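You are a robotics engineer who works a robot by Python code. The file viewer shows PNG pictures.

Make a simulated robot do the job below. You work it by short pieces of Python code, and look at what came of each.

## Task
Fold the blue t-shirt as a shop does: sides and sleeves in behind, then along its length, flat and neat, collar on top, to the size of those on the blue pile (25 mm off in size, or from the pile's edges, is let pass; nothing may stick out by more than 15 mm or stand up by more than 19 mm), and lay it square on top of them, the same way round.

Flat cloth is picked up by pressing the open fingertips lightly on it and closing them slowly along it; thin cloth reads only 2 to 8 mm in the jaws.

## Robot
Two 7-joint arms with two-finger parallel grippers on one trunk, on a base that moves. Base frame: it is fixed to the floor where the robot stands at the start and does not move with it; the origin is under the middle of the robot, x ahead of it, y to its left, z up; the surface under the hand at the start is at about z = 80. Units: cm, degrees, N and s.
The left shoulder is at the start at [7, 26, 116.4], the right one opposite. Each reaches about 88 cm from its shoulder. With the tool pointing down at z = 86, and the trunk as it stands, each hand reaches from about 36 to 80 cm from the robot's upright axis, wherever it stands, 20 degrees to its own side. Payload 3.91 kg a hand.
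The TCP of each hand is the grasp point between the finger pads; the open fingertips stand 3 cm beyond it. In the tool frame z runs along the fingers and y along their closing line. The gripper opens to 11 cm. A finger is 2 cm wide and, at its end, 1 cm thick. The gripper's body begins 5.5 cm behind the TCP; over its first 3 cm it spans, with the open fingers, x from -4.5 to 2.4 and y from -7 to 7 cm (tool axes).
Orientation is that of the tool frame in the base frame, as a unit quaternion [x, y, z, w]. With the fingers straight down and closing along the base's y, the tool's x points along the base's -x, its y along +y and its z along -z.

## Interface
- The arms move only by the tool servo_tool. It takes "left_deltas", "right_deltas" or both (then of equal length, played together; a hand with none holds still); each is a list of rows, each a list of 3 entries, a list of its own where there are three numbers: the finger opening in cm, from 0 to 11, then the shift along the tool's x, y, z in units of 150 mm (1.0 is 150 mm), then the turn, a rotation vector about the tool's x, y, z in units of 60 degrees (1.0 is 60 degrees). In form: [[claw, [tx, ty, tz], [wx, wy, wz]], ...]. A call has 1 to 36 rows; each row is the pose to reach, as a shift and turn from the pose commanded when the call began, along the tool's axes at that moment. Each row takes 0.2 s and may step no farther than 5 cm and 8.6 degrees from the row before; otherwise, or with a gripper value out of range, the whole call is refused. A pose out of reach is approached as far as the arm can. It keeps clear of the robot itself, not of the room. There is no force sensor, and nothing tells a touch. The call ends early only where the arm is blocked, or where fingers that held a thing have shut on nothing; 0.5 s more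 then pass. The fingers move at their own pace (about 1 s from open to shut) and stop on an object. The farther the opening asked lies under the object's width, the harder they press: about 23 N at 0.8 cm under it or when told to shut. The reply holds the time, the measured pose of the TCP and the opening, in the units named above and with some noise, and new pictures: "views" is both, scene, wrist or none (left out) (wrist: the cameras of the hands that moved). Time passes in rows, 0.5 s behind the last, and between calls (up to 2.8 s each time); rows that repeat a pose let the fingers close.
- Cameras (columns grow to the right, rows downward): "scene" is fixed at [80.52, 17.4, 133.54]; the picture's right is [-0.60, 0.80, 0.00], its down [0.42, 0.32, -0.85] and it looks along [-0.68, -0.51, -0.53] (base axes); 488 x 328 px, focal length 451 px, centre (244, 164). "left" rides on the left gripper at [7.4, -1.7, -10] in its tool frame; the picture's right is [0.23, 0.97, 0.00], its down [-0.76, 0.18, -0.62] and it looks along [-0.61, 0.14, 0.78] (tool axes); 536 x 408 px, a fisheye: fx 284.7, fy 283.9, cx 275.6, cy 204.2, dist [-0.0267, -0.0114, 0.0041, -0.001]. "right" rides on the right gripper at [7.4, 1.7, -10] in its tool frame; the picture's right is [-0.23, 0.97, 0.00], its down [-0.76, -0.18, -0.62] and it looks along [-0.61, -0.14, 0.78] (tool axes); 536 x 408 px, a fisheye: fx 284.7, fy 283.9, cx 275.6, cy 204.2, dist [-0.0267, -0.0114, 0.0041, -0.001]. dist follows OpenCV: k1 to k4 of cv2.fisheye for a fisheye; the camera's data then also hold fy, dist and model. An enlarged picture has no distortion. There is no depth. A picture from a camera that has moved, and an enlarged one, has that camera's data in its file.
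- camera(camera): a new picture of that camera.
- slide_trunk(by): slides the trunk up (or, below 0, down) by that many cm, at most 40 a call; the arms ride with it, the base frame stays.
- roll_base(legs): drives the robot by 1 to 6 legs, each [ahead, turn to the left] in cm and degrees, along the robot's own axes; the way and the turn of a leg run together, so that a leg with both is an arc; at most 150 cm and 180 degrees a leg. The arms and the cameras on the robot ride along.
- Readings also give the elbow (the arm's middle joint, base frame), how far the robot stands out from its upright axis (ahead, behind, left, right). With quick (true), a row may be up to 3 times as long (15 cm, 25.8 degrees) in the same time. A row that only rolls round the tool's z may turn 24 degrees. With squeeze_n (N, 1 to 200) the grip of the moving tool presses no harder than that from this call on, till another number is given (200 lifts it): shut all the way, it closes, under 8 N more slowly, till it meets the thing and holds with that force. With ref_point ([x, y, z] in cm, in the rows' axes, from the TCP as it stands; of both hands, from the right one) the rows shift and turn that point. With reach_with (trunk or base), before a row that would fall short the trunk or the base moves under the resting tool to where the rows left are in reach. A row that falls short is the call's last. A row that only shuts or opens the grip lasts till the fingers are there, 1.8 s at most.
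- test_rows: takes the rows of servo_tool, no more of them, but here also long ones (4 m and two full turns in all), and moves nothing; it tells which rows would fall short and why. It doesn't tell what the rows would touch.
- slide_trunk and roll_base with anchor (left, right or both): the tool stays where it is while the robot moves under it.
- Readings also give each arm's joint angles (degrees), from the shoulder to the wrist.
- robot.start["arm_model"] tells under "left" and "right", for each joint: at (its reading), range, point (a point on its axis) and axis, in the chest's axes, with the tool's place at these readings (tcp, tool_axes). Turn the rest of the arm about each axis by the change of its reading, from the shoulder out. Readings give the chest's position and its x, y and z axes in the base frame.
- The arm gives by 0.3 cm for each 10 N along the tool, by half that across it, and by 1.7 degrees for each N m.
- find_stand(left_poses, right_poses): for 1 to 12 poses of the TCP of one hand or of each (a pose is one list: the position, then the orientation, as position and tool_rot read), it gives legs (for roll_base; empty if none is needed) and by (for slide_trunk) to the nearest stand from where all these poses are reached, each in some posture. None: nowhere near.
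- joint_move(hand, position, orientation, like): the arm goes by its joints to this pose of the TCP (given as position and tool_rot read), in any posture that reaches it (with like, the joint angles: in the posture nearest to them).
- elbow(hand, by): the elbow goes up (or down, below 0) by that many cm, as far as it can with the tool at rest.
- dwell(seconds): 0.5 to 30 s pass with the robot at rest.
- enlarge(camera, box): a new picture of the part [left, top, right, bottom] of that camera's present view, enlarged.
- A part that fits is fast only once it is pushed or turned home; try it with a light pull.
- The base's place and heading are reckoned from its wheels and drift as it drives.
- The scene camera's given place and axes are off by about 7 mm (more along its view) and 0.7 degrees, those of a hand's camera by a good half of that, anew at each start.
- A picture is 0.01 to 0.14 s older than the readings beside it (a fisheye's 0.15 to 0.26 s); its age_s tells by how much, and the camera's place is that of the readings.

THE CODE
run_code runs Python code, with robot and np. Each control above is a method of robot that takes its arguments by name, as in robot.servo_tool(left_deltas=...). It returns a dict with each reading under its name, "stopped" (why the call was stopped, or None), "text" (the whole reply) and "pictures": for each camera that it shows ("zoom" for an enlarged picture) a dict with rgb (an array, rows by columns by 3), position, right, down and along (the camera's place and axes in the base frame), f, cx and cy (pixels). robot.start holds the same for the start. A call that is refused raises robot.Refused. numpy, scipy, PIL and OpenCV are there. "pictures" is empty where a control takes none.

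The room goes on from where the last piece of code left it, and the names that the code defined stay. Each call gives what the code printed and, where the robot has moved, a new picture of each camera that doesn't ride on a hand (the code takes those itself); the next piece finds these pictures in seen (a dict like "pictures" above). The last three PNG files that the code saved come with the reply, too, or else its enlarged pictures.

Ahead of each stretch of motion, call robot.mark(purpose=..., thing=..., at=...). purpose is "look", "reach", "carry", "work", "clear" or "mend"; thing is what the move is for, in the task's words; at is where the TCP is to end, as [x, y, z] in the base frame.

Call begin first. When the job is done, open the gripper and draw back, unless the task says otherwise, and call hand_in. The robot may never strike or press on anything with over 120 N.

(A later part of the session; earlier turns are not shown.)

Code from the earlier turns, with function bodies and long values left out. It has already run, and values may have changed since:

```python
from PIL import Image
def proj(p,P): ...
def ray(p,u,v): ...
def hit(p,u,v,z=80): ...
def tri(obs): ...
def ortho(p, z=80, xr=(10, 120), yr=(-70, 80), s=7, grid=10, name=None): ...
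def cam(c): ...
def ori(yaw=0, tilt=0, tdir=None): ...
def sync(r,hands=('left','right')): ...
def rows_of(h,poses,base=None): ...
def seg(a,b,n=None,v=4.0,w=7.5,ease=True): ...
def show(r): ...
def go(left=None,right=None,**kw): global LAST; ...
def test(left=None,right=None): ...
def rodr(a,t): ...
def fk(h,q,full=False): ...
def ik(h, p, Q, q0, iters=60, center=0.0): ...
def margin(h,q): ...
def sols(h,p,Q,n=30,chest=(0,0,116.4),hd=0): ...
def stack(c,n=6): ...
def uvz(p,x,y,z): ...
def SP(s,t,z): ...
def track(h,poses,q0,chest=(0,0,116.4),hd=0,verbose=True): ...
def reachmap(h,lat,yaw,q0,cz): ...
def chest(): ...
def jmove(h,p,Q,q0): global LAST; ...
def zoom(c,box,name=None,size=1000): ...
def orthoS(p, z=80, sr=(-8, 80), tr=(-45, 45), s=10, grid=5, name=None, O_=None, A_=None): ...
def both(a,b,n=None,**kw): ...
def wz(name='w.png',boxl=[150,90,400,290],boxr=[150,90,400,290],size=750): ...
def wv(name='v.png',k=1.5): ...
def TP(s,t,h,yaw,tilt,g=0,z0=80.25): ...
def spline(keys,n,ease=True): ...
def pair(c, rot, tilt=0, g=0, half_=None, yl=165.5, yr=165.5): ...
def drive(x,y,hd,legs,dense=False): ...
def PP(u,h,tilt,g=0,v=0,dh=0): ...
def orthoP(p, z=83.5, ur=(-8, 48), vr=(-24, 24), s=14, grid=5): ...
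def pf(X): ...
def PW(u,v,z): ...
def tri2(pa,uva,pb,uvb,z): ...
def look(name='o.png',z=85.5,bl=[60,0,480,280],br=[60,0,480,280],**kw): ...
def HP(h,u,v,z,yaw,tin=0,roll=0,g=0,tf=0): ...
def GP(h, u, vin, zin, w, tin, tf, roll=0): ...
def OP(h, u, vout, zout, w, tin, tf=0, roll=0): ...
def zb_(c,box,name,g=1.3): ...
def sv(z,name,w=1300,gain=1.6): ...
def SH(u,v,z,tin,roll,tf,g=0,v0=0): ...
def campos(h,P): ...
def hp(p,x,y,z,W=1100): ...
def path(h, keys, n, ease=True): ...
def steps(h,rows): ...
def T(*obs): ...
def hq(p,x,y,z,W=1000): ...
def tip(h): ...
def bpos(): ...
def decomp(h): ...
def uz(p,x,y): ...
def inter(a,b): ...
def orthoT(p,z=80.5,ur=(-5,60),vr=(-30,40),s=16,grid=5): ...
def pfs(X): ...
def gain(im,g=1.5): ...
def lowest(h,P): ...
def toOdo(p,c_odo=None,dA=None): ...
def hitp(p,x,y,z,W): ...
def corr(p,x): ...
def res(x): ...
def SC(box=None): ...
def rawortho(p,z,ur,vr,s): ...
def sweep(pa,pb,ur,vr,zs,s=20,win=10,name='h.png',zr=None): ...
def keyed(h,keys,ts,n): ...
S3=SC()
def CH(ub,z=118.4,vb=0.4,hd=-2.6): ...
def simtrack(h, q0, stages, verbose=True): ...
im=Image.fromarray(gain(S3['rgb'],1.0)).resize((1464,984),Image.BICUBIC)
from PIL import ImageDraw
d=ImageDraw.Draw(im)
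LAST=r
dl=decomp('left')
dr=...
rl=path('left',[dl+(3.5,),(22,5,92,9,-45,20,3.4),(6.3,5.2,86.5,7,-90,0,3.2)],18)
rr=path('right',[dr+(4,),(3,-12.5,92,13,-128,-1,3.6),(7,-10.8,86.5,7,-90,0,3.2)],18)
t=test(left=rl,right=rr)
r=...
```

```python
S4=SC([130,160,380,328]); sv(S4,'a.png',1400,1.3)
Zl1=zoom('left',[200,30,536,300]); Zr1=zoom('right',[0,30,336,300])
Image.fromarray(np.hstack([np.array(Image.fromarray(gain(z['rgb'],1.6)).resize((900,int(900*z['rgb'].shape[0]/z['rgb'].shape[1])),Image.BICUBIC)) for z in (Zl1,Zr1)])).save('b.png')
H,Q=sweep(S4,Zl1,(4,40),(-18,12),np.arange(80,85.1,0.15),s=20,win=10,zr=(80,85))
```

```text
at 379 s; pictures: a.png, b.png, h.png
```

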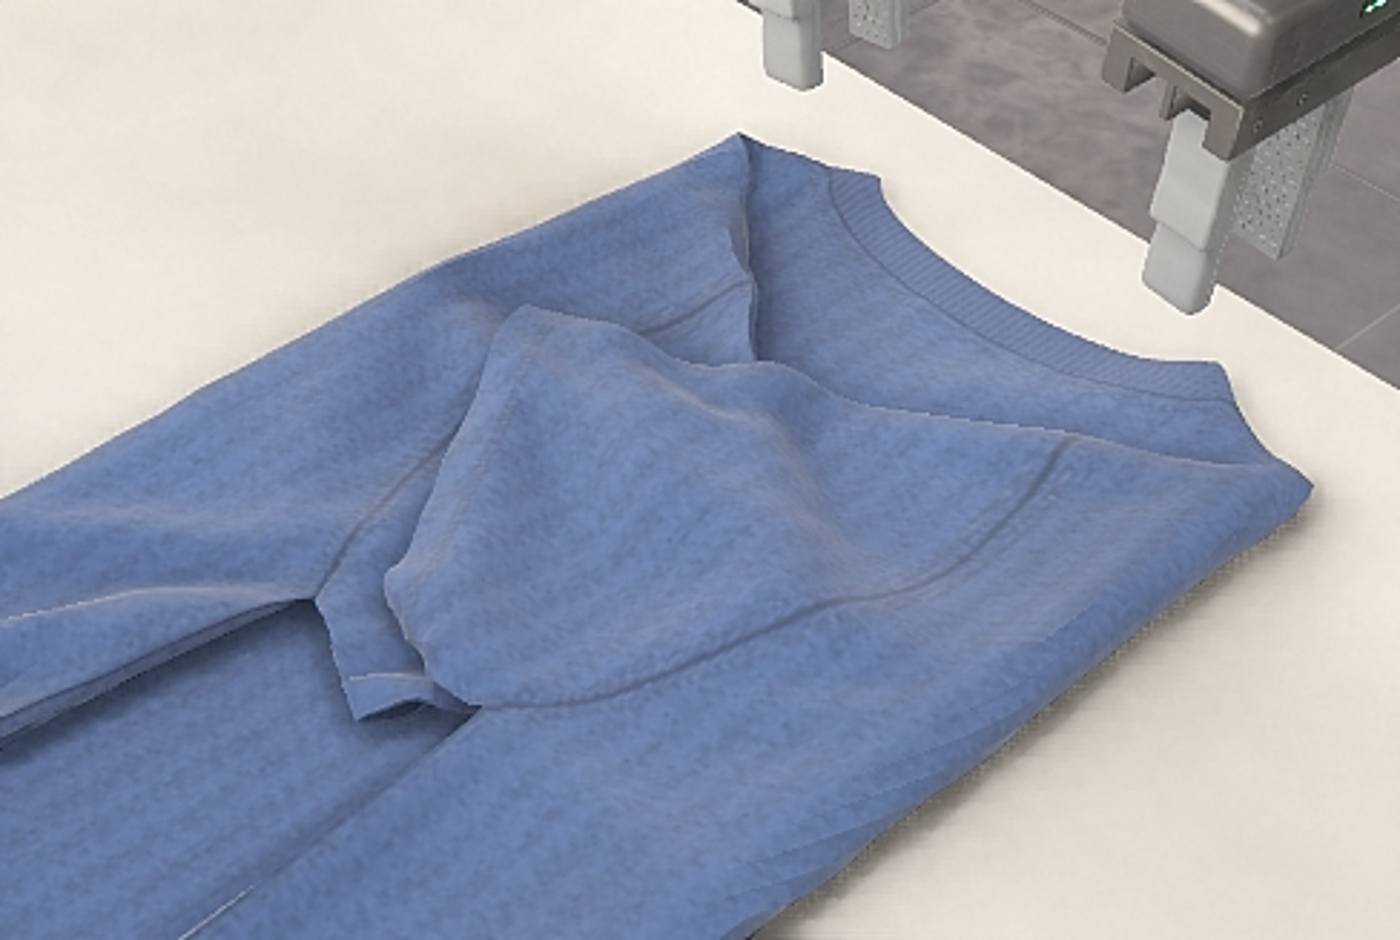

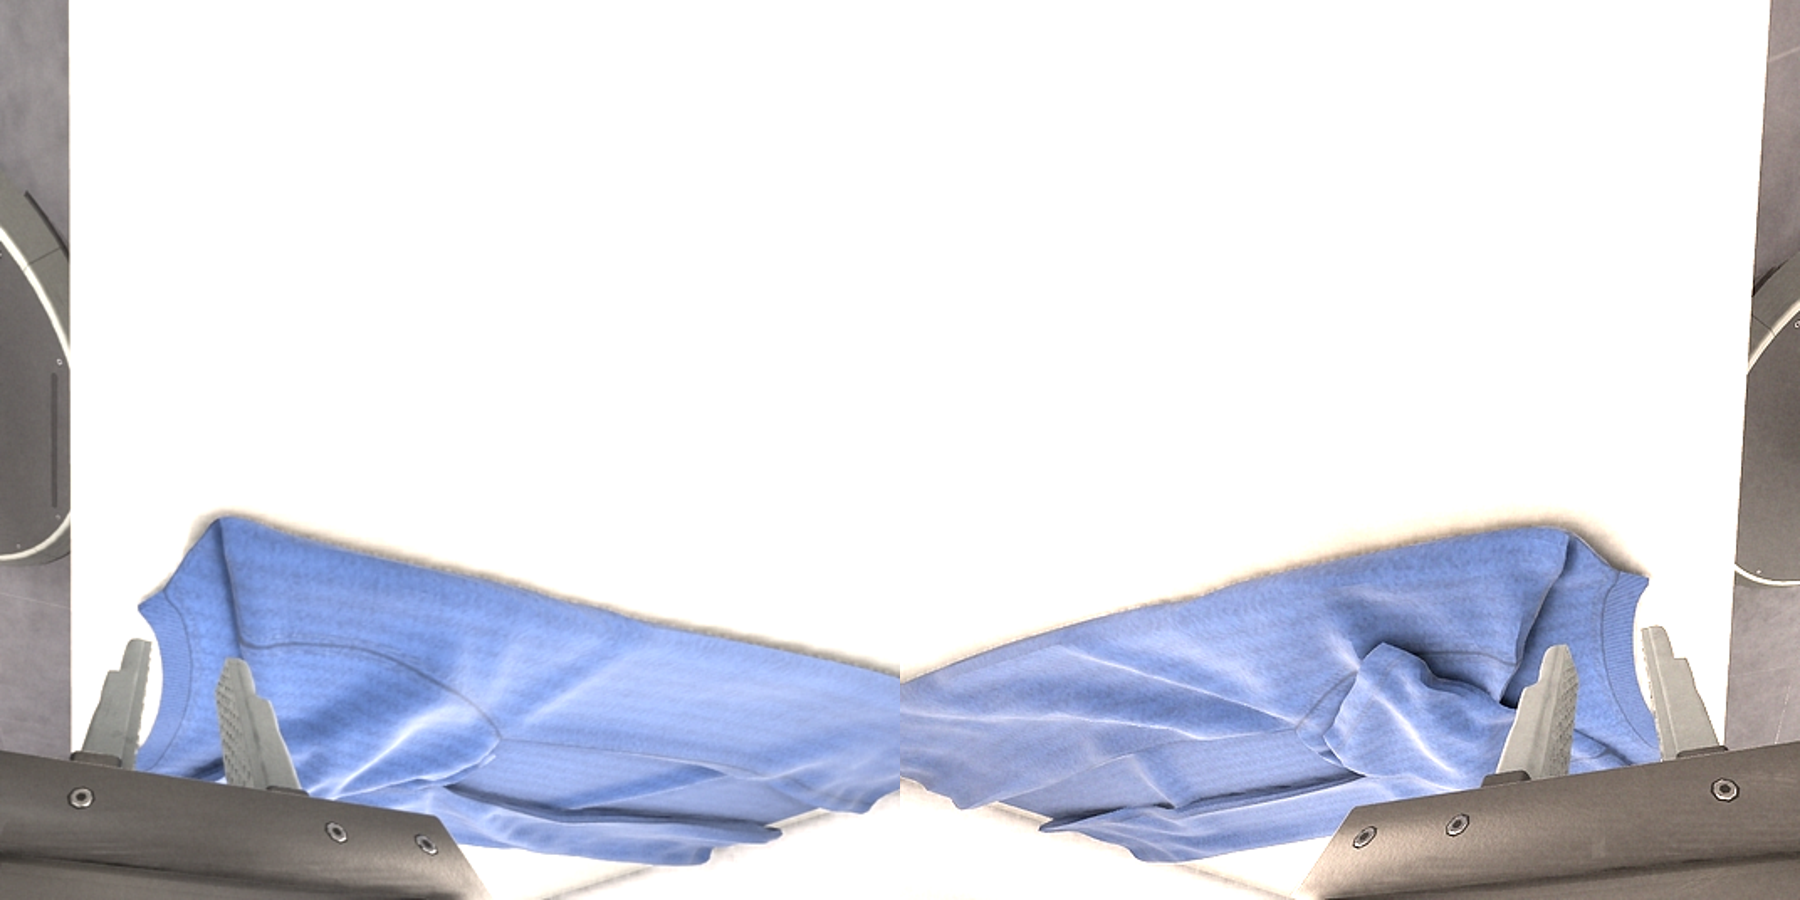

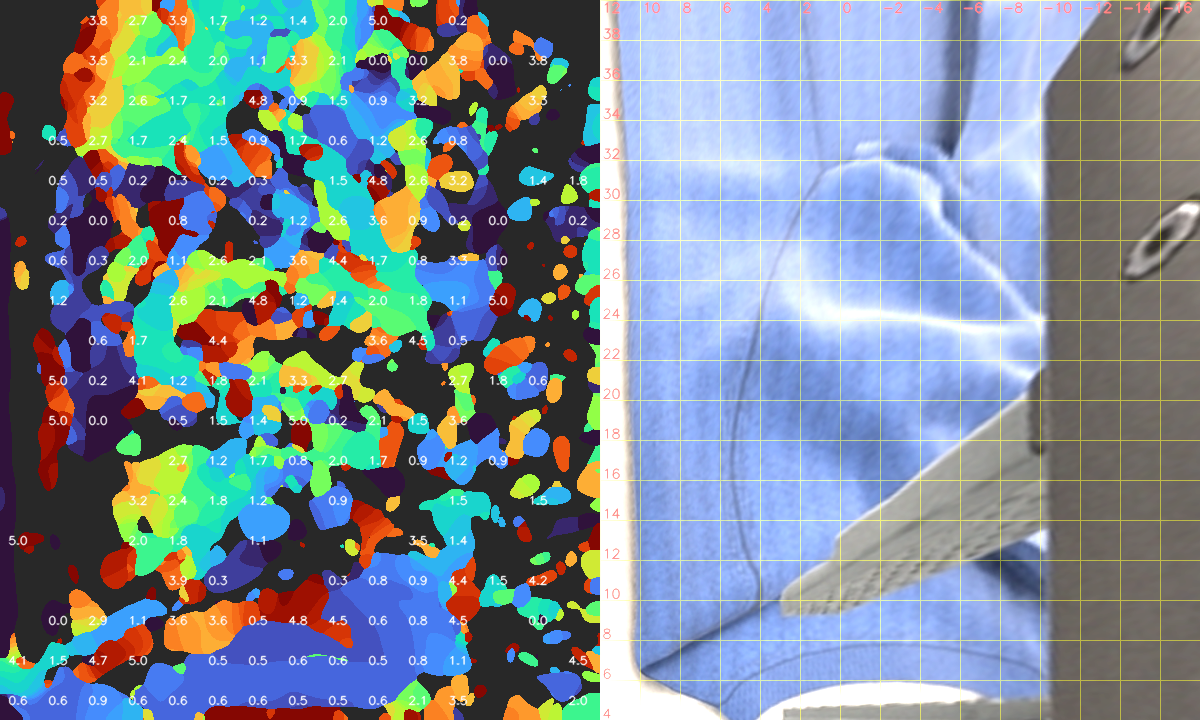

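```python
for nm,s_,c_,xy in [('R corner',(738,133),Zr1,(670,533)),('L corner',(1312,486),Zl1,(222,517)),('sleeve tip',(525,306),Zr1,(490,643)),('R tip',(878,177),Zr1,(748,577)),('L tip',(1220,362),Zl1,(138,606)),('R armtop',(750,282),Zr1,(618,662)),('L armtop',(1070,435),Zl1,(240,645)),('L pit',(480,707),Zl1,(499,741)),('R pit',(317,598),Zr1,(395,732)),('R collar base',(828,169),Zr1,(718,571))]:
    print(nm,T((S4,*s_,1400),(c_,*xy,900))[0],T((S4,*s_,1400),(c_,*xy,900))[1].ravel())
for y in (100,400,700): print(hp(Zl1,70,y,80,900))
print(hp(Zr1,868,10,80,900),hp(Zr1,842,450,80,900),hp(Zr1,826,720,80,900))
```

```text
R corner [  7.4 -14.6  81.9] [ 0.2  0.1 -0.2 -0.1]
L corner [ 6.6 10.3 81.4] [-2.9 -1.8  0.1 -4.6]
sleeve tip [ 20.  -11.4  81.9] [ 3.   0.8 -3.4 -1. ]
R tip [  3.8 -10.7  80.3] [-0.7  0.3  0.8  0.4]
L tip [ 3.5  4.7 81.1] [-0.7 -0.7  0.1 -1.1]
R armtop [13.1 -7.9 81.7] [ 1.1 -0.  -0.9 -0.4]
L armtop [ 9.9  3.6 80.9] [-1.  -1.3  0.3 -1.6]
L pit [32.   0.6 81.3] [-1.1 -2.   0.5 -1.4]
R pit [33.1 -5.4 81.4] [ 0.8  0.4 -0.7 -0.1]
R collar base [  5.5 -11.8  80.9] [-0.4  0.2  0.5  0.3]
[-0.4 18.6 80. ]
[-0.5 12.3 80. ]
[-0.7 -5.  80. ]
[ -1.2 -25.   80. ] [ -1.1 -15.6  80. ] [-1.1  3.7 80. ]
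at 379 s; pictures: none, as the robot has not moved
```

```python
dl=decomp('left'); dr=decomp('right')
kl=(6.1,4.7,80.14,5,-90,0); kr=(6.9,-10.4,80.14,5,-90,0)
rl=path('left',[dl+(3.2,),(6.1,4.7,81.6,5,-90,0,2.8),kl+(2.8,)],5)
rr=path('right',[dr+(3.2,),(6.9,-10.4,81.6,5,-90,0,2.8),kr+(2.8,)],5)
gs=[2.2,1.7,1.2,0.6,0]
rl+=[HP('left',kl[0],kl[1],kl[2],180,5,-90,g,0) for g in gs]; rr+=[HP('right',kr[0],kr[1],kr[2],0,5,-90,g,0) for g in gs]
print(lowest('left',rl[4]),lowest('right',rr[4]))
t=test(left=rl,right=rr)
if 'every row is in reach' in t['text']:
    r=go(left=rl,right=rr)
    print('lag',np.array(r['left_position'])-rl[-1][0],np.array(r['right_position'])-rr[-1][0])
    if min(r['left_grip_width'],r['right_grip_width'])>0.1:
        robot.mark(purpose='work',thing='blue t-shirt (draw the collar end to the table edge)',at=list(map(float,PW(-1.8,4.7,84))))
        rl=path('left',[kl,(4.5,4.7,80.8,5,-90,0),(-0.6,4.7,81.0,5,-90,-4)],7); rr=path('right',[kr,(5.1,-10.4,80.8,5,-90,0),(-0.7,-10.4,81.0,5,-90,-4)],7)
        r=go(left=rl,right=rr)
    Zl,Zr=wv()
    A=gain(orthoP(Zl,z=80.8,ur=(-8,22),vr=(-20,16),s=22,grid=2),1.3)
    B=gain(orthoP(Zr,z=80.8,ur=(-8,22),vr=(-20,16),s=22,grid=2),1.3)
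    Image.fromarray(np.hstack([A,B])).save('a.png')
    S4=SC([130,130,420,328]); sv(S4,'b.png',1300,1.3)
```

```text
(np.float64(88.4), np.float64(80.05)) (np.float64(88.4), np.float64(80.05))
every row is in reach
t 387.1 stopped None
  left [22.19, -4.78, 83.35] [0.761, 0.647, -0.03, 0.03] g 0.58 J [89.7, 9.6, -108.8, 113.2, -68.1, -9.2, 104.3] el [30.7, 18.0, 117.2]
  right [20.5, -20.27, 83.3] [-0.647, 0.762, 0.025, 0.035] g 0.0 J [89.5, 17.4, -108.9, 114.4, -67.8, -8.8, 92.6] el [16.7, -44.5, 117.1]
  base [-19.11, -1.73, -11.8] chest [-19.24, -1.61, 118.41]
lag [-0.19  0.    0.22] [-0.14  0.06  0.17]
at 387 s; pictures: scene, v.png, a.png, b.png
```

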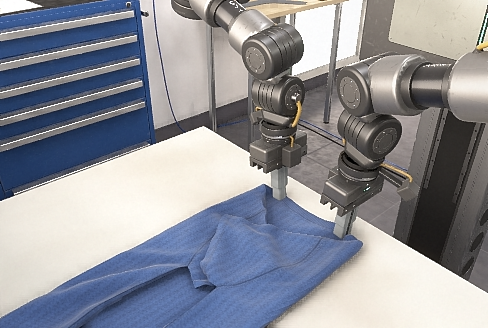

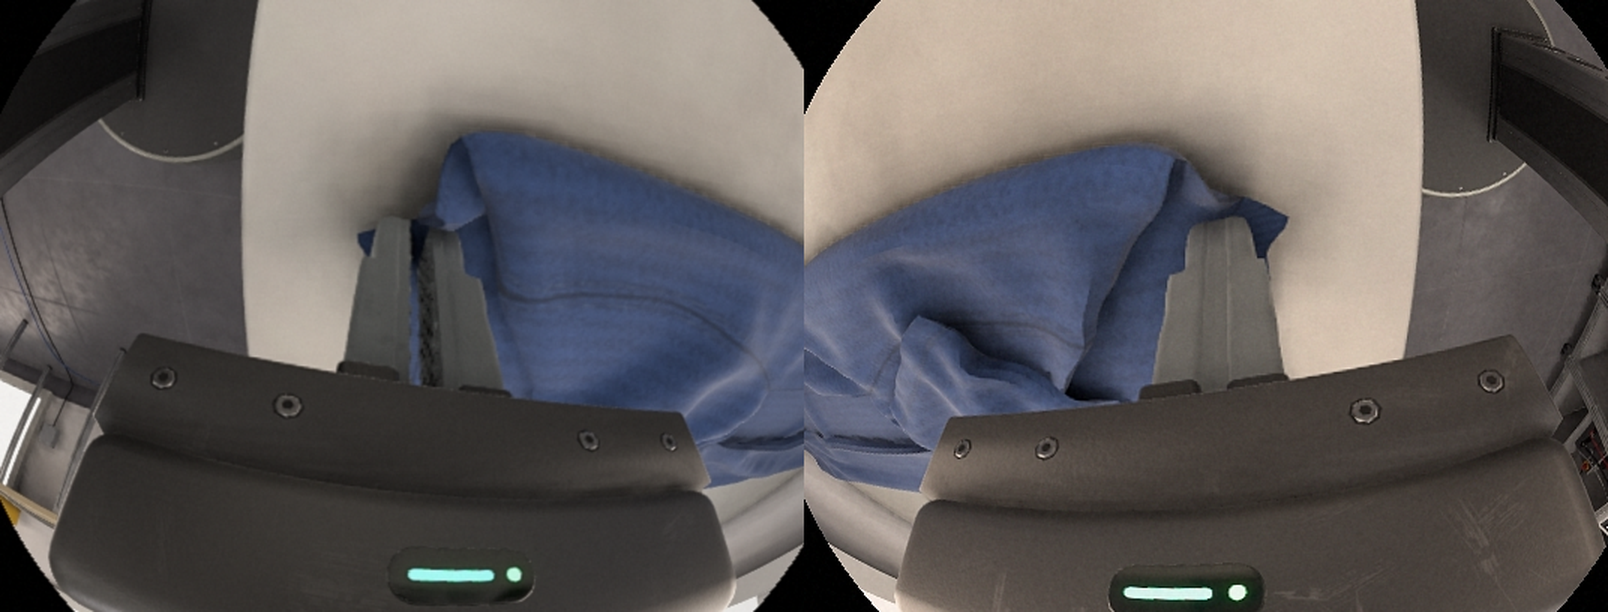

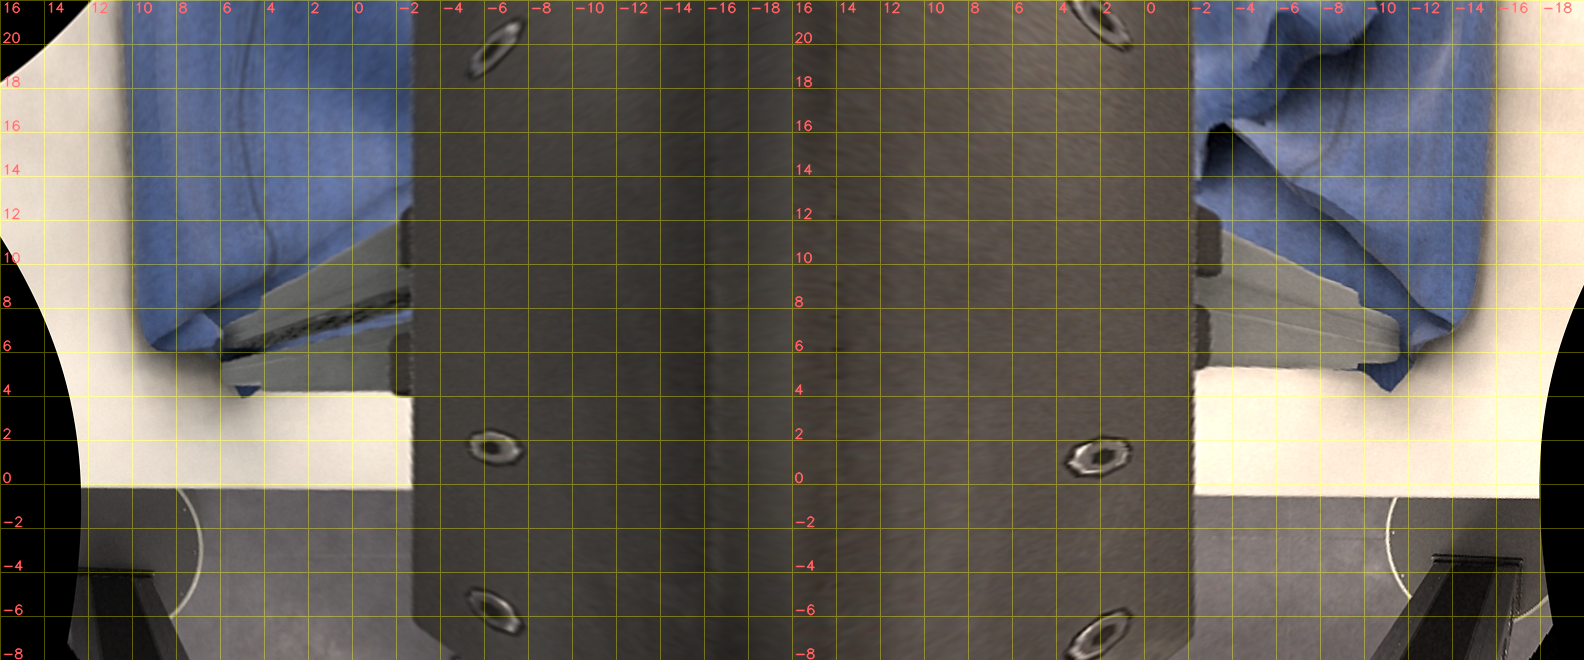

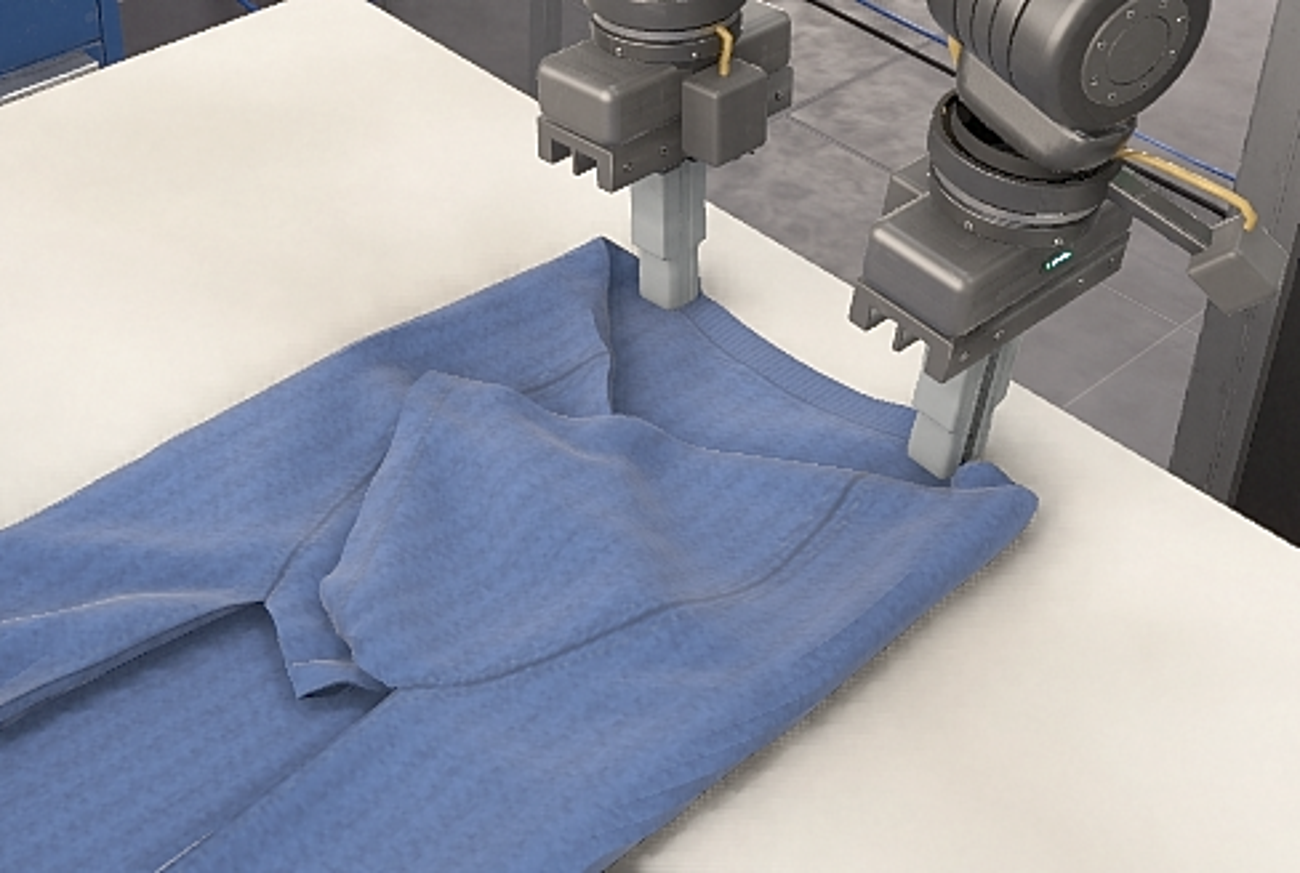

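```python
robot.mark(purpose='mend',thing='blue t-shirt (right collar tip, pinch again)',at=list(map(float,PW(6.4,-10.3,83.1))))
def HR(u,v,z,tin,roll,tf,g): return HP('right',u,v,z,0,tin,roll,g,tf)
def HL(u,v,z,tin,roll,tf,g): return HP('left',u,v,z,180,tin,roll,g,tf)
rr=[HR(6.8,-10.4,81.2,5,-90,0,0),HR(6.5,-10.3,81.6,5,-90,0,2.6),HR(6.35,-10.2,81.6,5,-90,0,5.0),HR(6.35,-10.2,81.2,5,-90,0,5.0),HR(6.35,-10.2,80.5,5,-90,0,5.0),HR(6.35,-10.2,80.1,5,-90,0,5.0)]
rr+=[HR(6.35+0.9*(1-g/5),-10.2,80.1,5,-90,0,g) for g in (4.3,3.6,2.9,2.2,1.5,0)]
r=go(right=rr)
print('lag',np.array(r['right_position'])-rr[-1][0])
wz(boxl=[170,60,400,290],boxr=[150,60,400,290])
```

```text
t 389.9 stopped None
  left [22.18, -4.78, 83.35] [0.761, 0.647, -0.03, 0.03] g 0.58 J [89.6, 9.6, -108.8, 113.1, -68.1, -9.2, 104.2] el [30.7, 18.0, 117.2]
  right [20.81, -20.11, 83.3] [-0.647, 0.761, 0.026, 0.034] g 0.58 J [89.9, 17.0, -109.4, 113.6, -67.2, -8.3, 92.2] el [16.9, -44.2, 117.3]
  base [-19.11, -1.73, -11.8] chest [-19.25, -1.59, 118.44]
lag [-0.21  0.08  0.21]
at 390 s; pictures: scene, w.png
```

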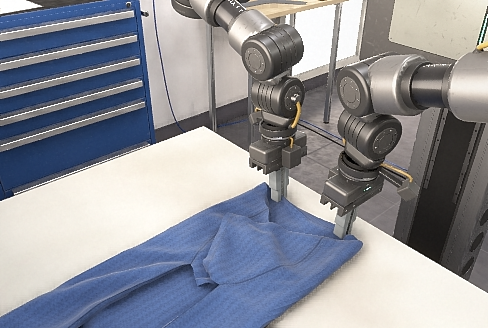

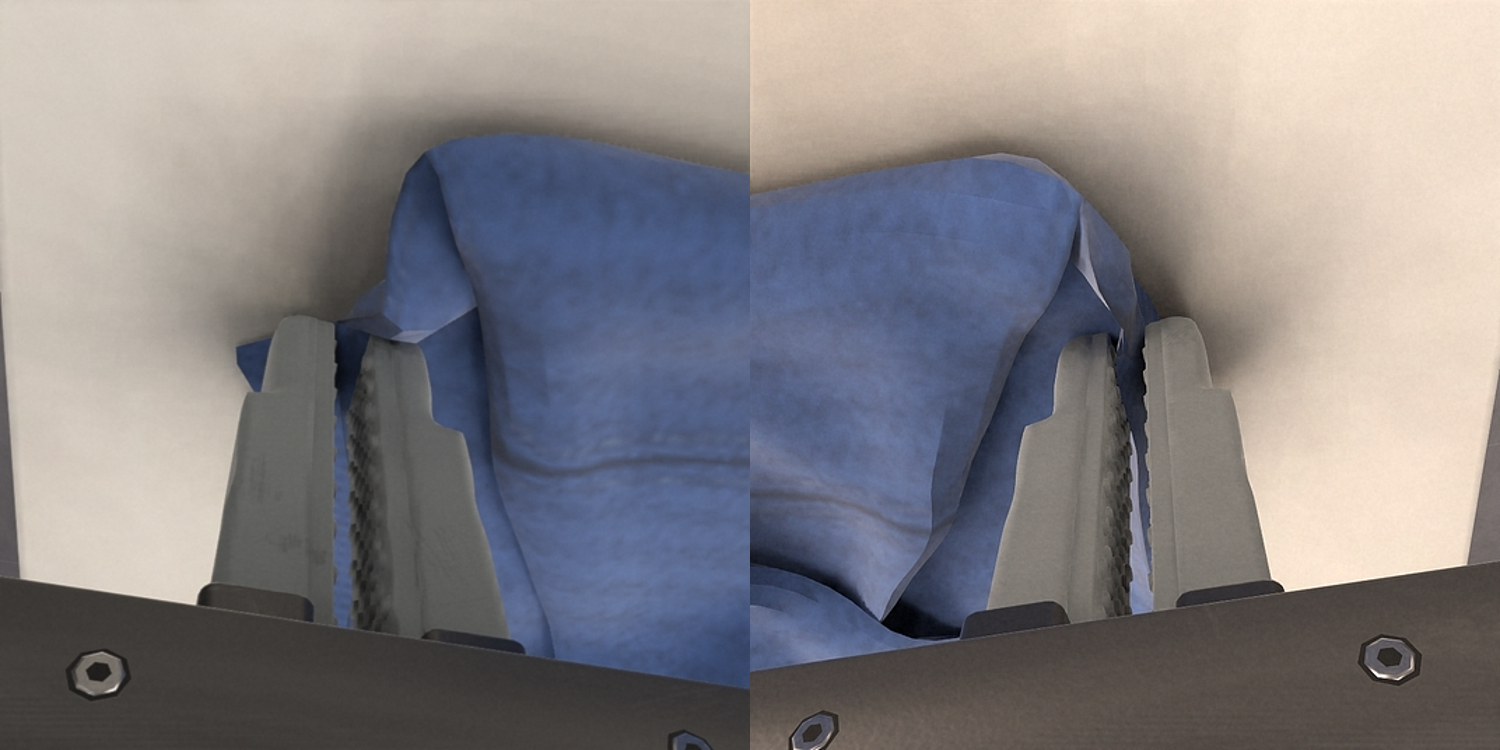

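```python
robot.mark(purpose='work',thing='blue t-shirt (draw the collar end to the table edge)',at=list(map(float,PW(-1.5,4.7,84))))
dl=decomp('left'); dr=decomp('right')
rl=path('left',[dl,(4.8,4.7,80.8,5,-90,0),(-1.5,4.7,80.9,5,-90,-4)],8); rr=path('right',[dr,(5.7,-10.3,80.8,5,-90,0),(-1.05,-10.5,80.9,5,-90,-4)],8)
t=test(left=rl,right=rr)
if 'every row is in reach' in t['text']:
    r=go(left=rl,right=rr)
    Zl,Zr=wv()
    A=gain(orthoP(Zl,z=80.8,ur=(-8,22),vr=(-20,16),s=22,grid=2),1.3)
    B=gain(orthoP(Zr,z=80.8,ur=(-8,22),vr=(-20,16),s=22,grid=2),1.3)
    Image.fromarray(np.hstack([A,B])).save('a.png')
    S4=SC([130,130,420,328]); sv(S4,'b.png',1300,1.3)
```

```text
every row is in reach
t 391.0 stopped stopped in row 4 (left hand): the held thing left the tool; the commanded pose is now the measured one
  left [19.77, -4.37, 83.91] [0.761, 0.647, -0.034, 0.029] g 0.0 J [90.1, 9.0, -109.0, 118.2, -68.2, -10.5, 109.7] el [30.6, 17.6, 117.6]
  right [18.18, -19.88, 83.88] [-0.647, 0.761, 0.029, 0.035] g 0.34 J [89.9, 17.5, -108.9, 119.7, -68.2, -10.1, 97.4] el [16.7, -44.49, 117.5]
  base [-19.1, -1.73, -11.8] chest [-19.17, -1.62, 118.55]
clock: 391.0
left_position: [19.77, -4.37, 83.91]
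left_tool_rot: [0.761, 0.647, -0.034, 0.029]
left_grip_width: 0.0
left_joint angles: [90.1, 9.0, -109.0, 118.2, -68.2, -10.5, 109.7]
left_elbow: [30.6, 17.6, 117.6]
right_position: [18.18, -19.88, 83.88]
right_tool_rot: [-0.647, 0.761, 0.029, 0.035]
right_grip_width: 0.34
right_joint angles: [89.9, 17.5, -108.9, 119.7, -68.2, -10.1, 97.4]
right_elbow: [16.7, -44.49, 117.5]
left joints allow a turn about the tool's z of: [280.0, -60.0]
right joints allow a turn about the tool's z of: [70.0, -270.0]
trunk travel left (down, up): [-69.6, 24.4]
robot x, y, heading: [-19.1, -1.73, -11.8]
stands out: [51.0, 28.0, 36.0, 42.0]
chest position: [-19.17, -1.62, 118.55]
chest axes: [[0.9787, -0.2052, -0.0003], [0.2052, 0.9787, 0.0001], [0.0003, -0.0001, 1.0]]
stopped in row 4 (left hand): the held thing left the tool; the commanded pose is now the measured one
at 391 s; pictures: scene, v.png, a.png, b.png
```

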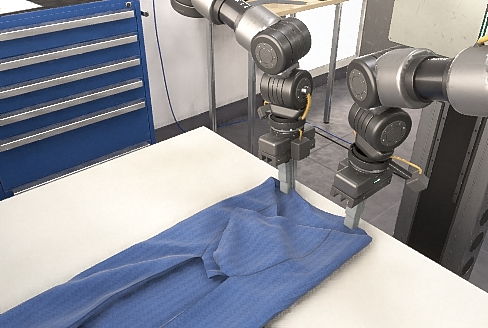

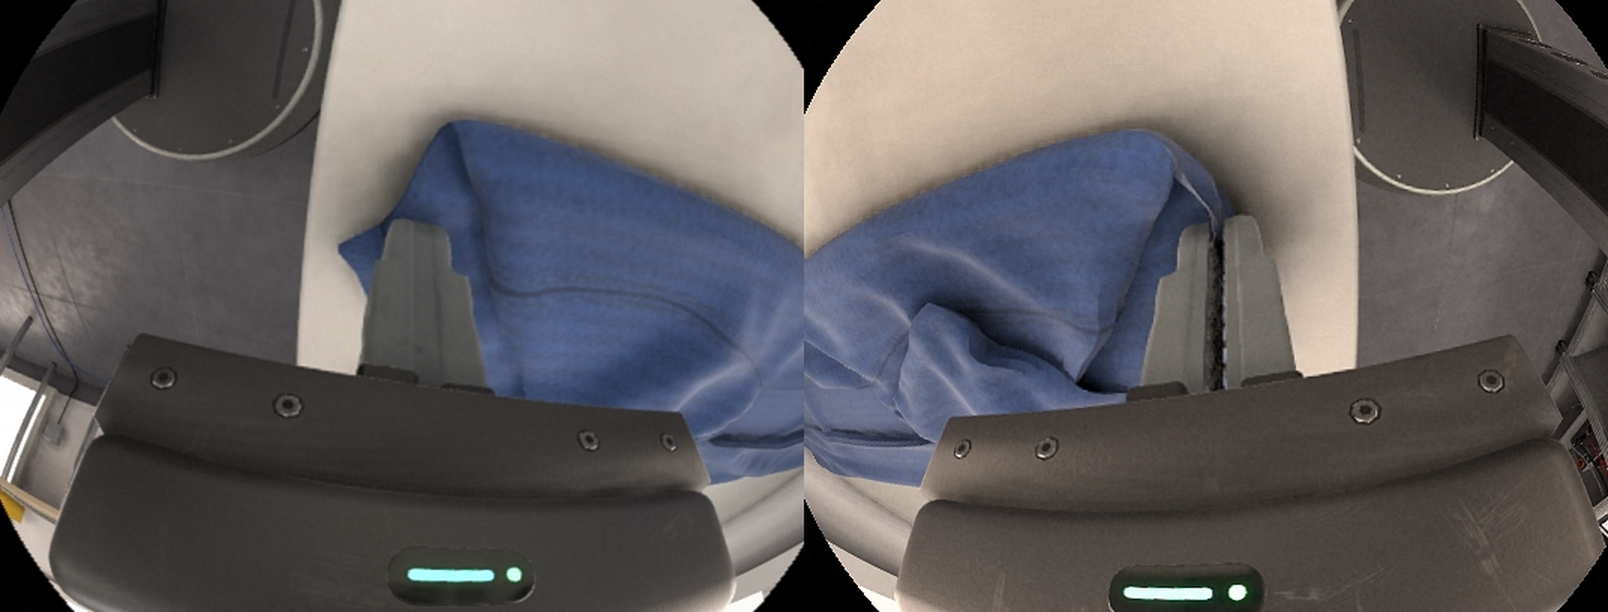

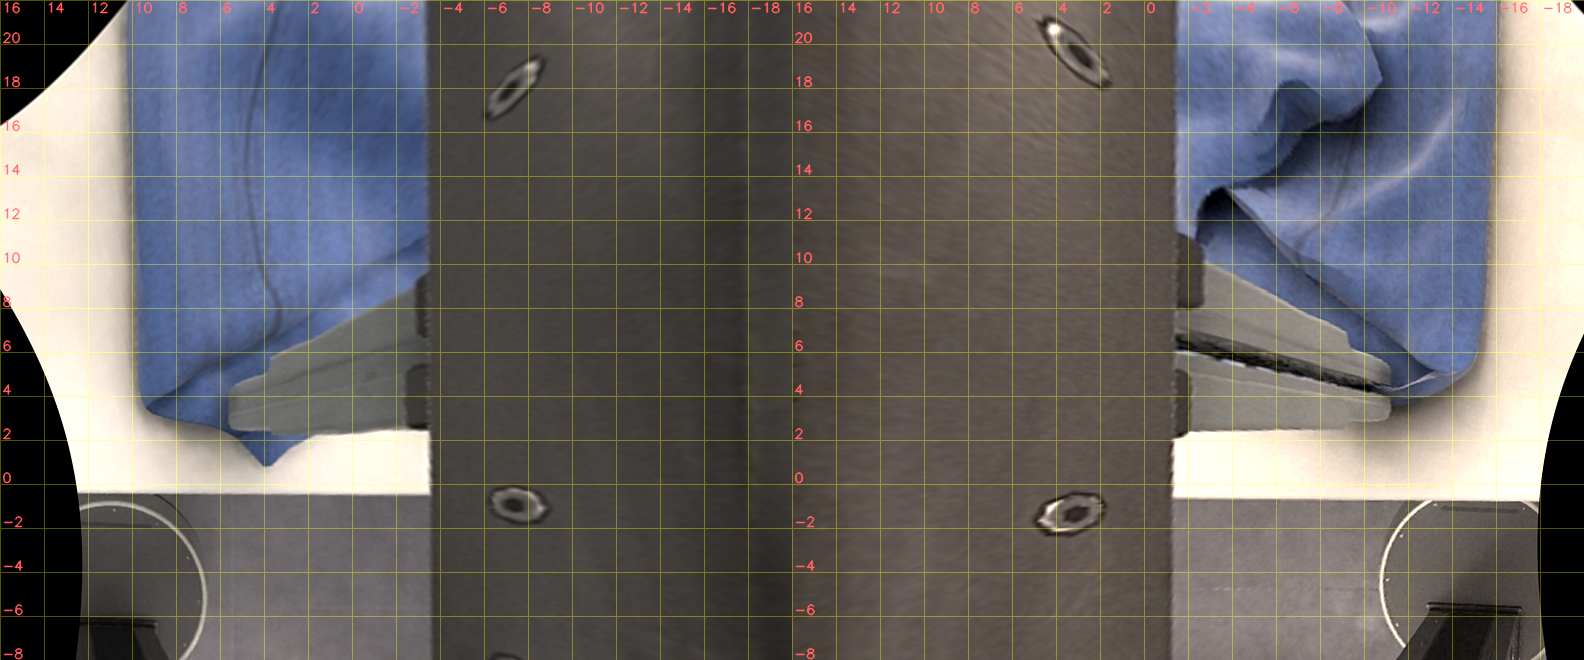

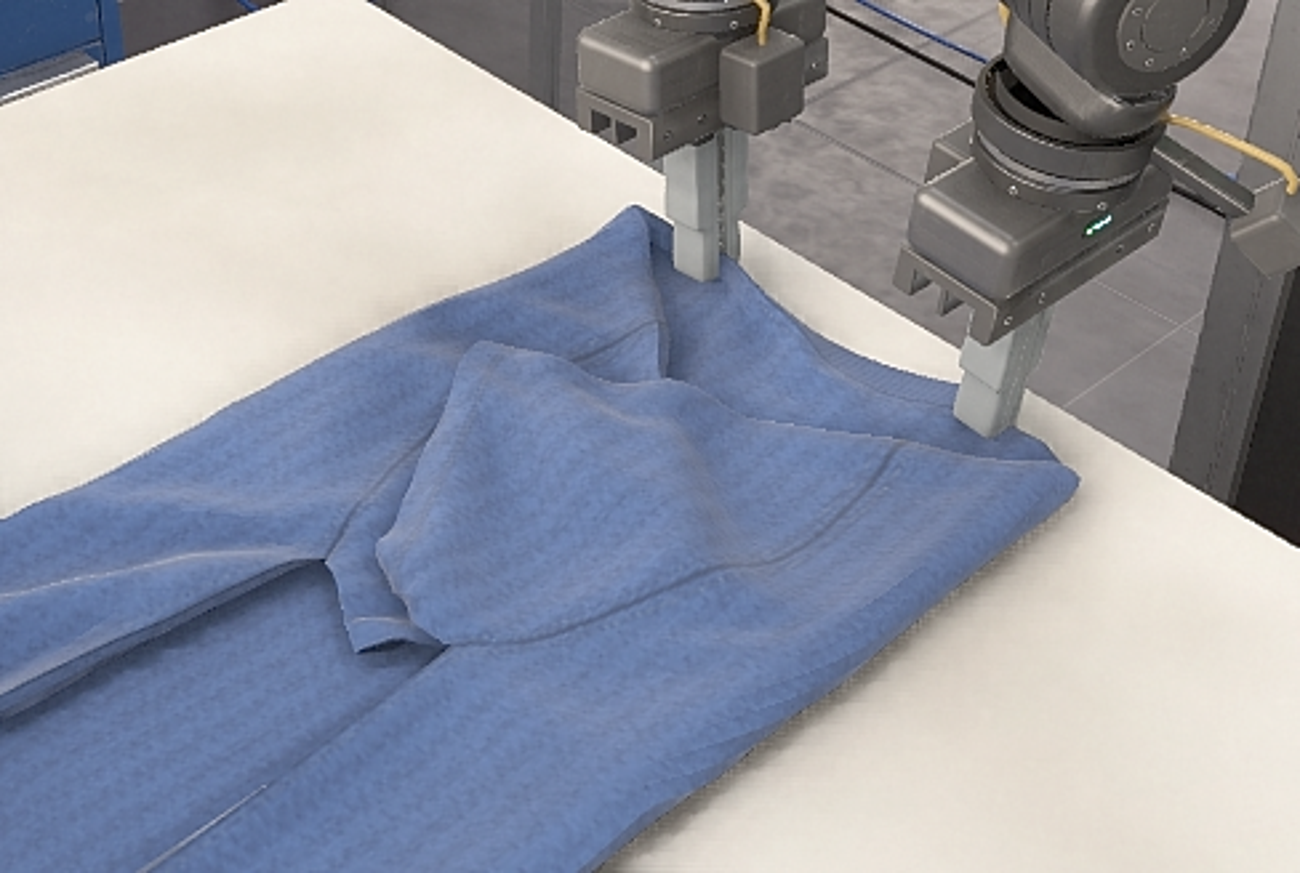

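```python
sync(LAST); dl=decomp('left'); dr=decomp('right'); print(dl,dr)
robot.mark(purpose='mend',thing='blue t-shirt (left collar tip, pinch again)',at=list(map(float,PW(3.6,4.0,83.1))))
rl=[HL(3.4,4.4,81.8,5,-90,0,2.6),HL(2.9,4.0,81.9,5,-90,0,4.9),HL(2.9,4.0,81.4,5,-90,0,4.9),HL(2.9,4.0,80.6,5,-90,0,4.9),HL(2.9,4.0,80.1,5,-90,0,4.9)]
rl+=[HL(2.9+0.9*(1-g/4.9),4.0,80.1,5,-90,0,g) for g in (4.2,3.5,2.8,2.1,1.4,0)]
r=go(left=rl)
print('lag',np.array(r['left_position'])-rl[-1][0])
wz(boxl=[170,60,400,290],boxr=[150,60,400,290])
```

```text
(np.float64(3.5), np.float64(4.7), np.float64(80.9), np.float64(5.12), np.float64(-90.04), np.float64(0.01)) (np.float64(4.4), np.float64(-10.3), np.float64(80.9), np.float64(5.21), np.float64(-90.04), np.float64(0.06))
t 393.5 stopped None
  left [19.91, -5.12, 83.42] [0.761, 0.648, -0.033, 0.031] g 0.46 J [89.2, 8.1, -108.9, 116.4, -68.3, -10.9, 108.9] el [30.5, 17.0, 117.1]
  right [18.12, -19.85, 83.89] [-0.647, 0.761, 0.029, 0.035] g 0.34 J [89.9, 17.5, -109.0, 119.6, -68.1, -10.1, 97.3] el [16.7, -44.49, 117.5]
  base [-19.11, -1.73, -11.8] chest [-19.26, -1.6, 118.55]
lag [-0.08 -0.02  0.33]
at 394 s; pictures: scene, w.png
```

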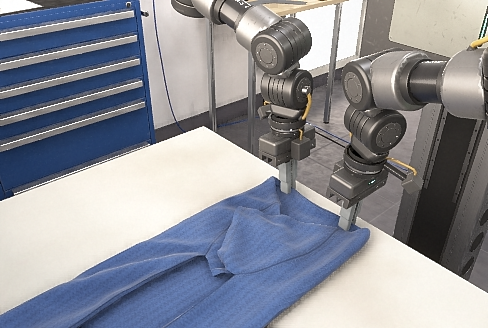

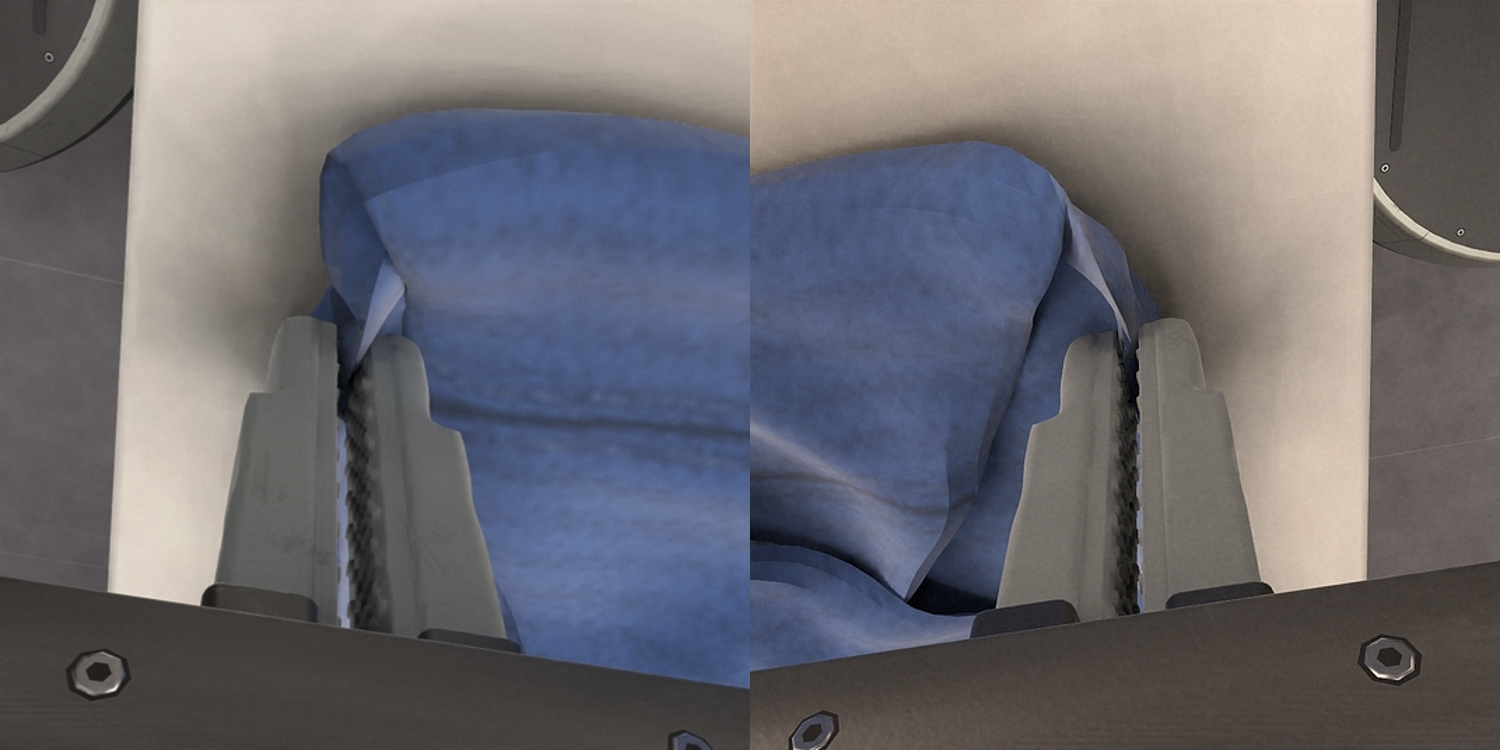

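```python
robot.mark(purpose='work',thing='blue t-shirt (draw the collar end to the table edge)',at=list(map(float,PW(-2,4.3,84))))
dl=decomp('left'); dr=decomp('right')
rl=path('left',[dl,(2.6,4.1,80.8,5,-90,0),(-1.9,4.4,80.9,5,-90,-4)],7); rr=path('right',[dr,(3.1,-10.35,80.9,5,-90,0),(-1.8,-10.6,80.9,5,-90,-4)],7)
t=test(left=rl,right=rr)
if 'every row is in reach' in t['text']:
    r=go(left=rl,right=rr)
    Zl,Zr=wv()
    A=gain(orthoP(Zl,z=80.8,ur=(-8,22),vr=(-20,16),s=22,grid=2),1.3)
    B=gain(orthoP(Zr,z=80.8,ur=(-8,22),vr=(-20,16),s=22,grid=2),1.3)
    Image.fromarray(np.hstack([A,B])).save('a.png')
    S4=SC([130,130,420,328]); sv(S4,'b.png',1300,1.3)
```

```text
every row is in reach
t 395.3 stopped None
  left [14.62, -3.8, 83.88] [0.759, 0.649, -0.057, 0.005] g 0.24 J [88.2, 7.0, -107.7, 124.7, -69.5, -10.9, 118.2] el [30.4, 16.3, 116.4]
  right [12.21, -19.14, 83.94] [-0.645, 0.762, 0.056, 0.01] g 0.34 J [88.5, 16.8, -108.7, 128.9, -69.6, -10.6, 107.2] el [16.9, -44.0, 116.6]
  base [-19.1, -1.73, -11.8] chest [-19.18, -1.6, 118.55]
at 395 s; pictures: scene, v.png, a.png, b.png
```

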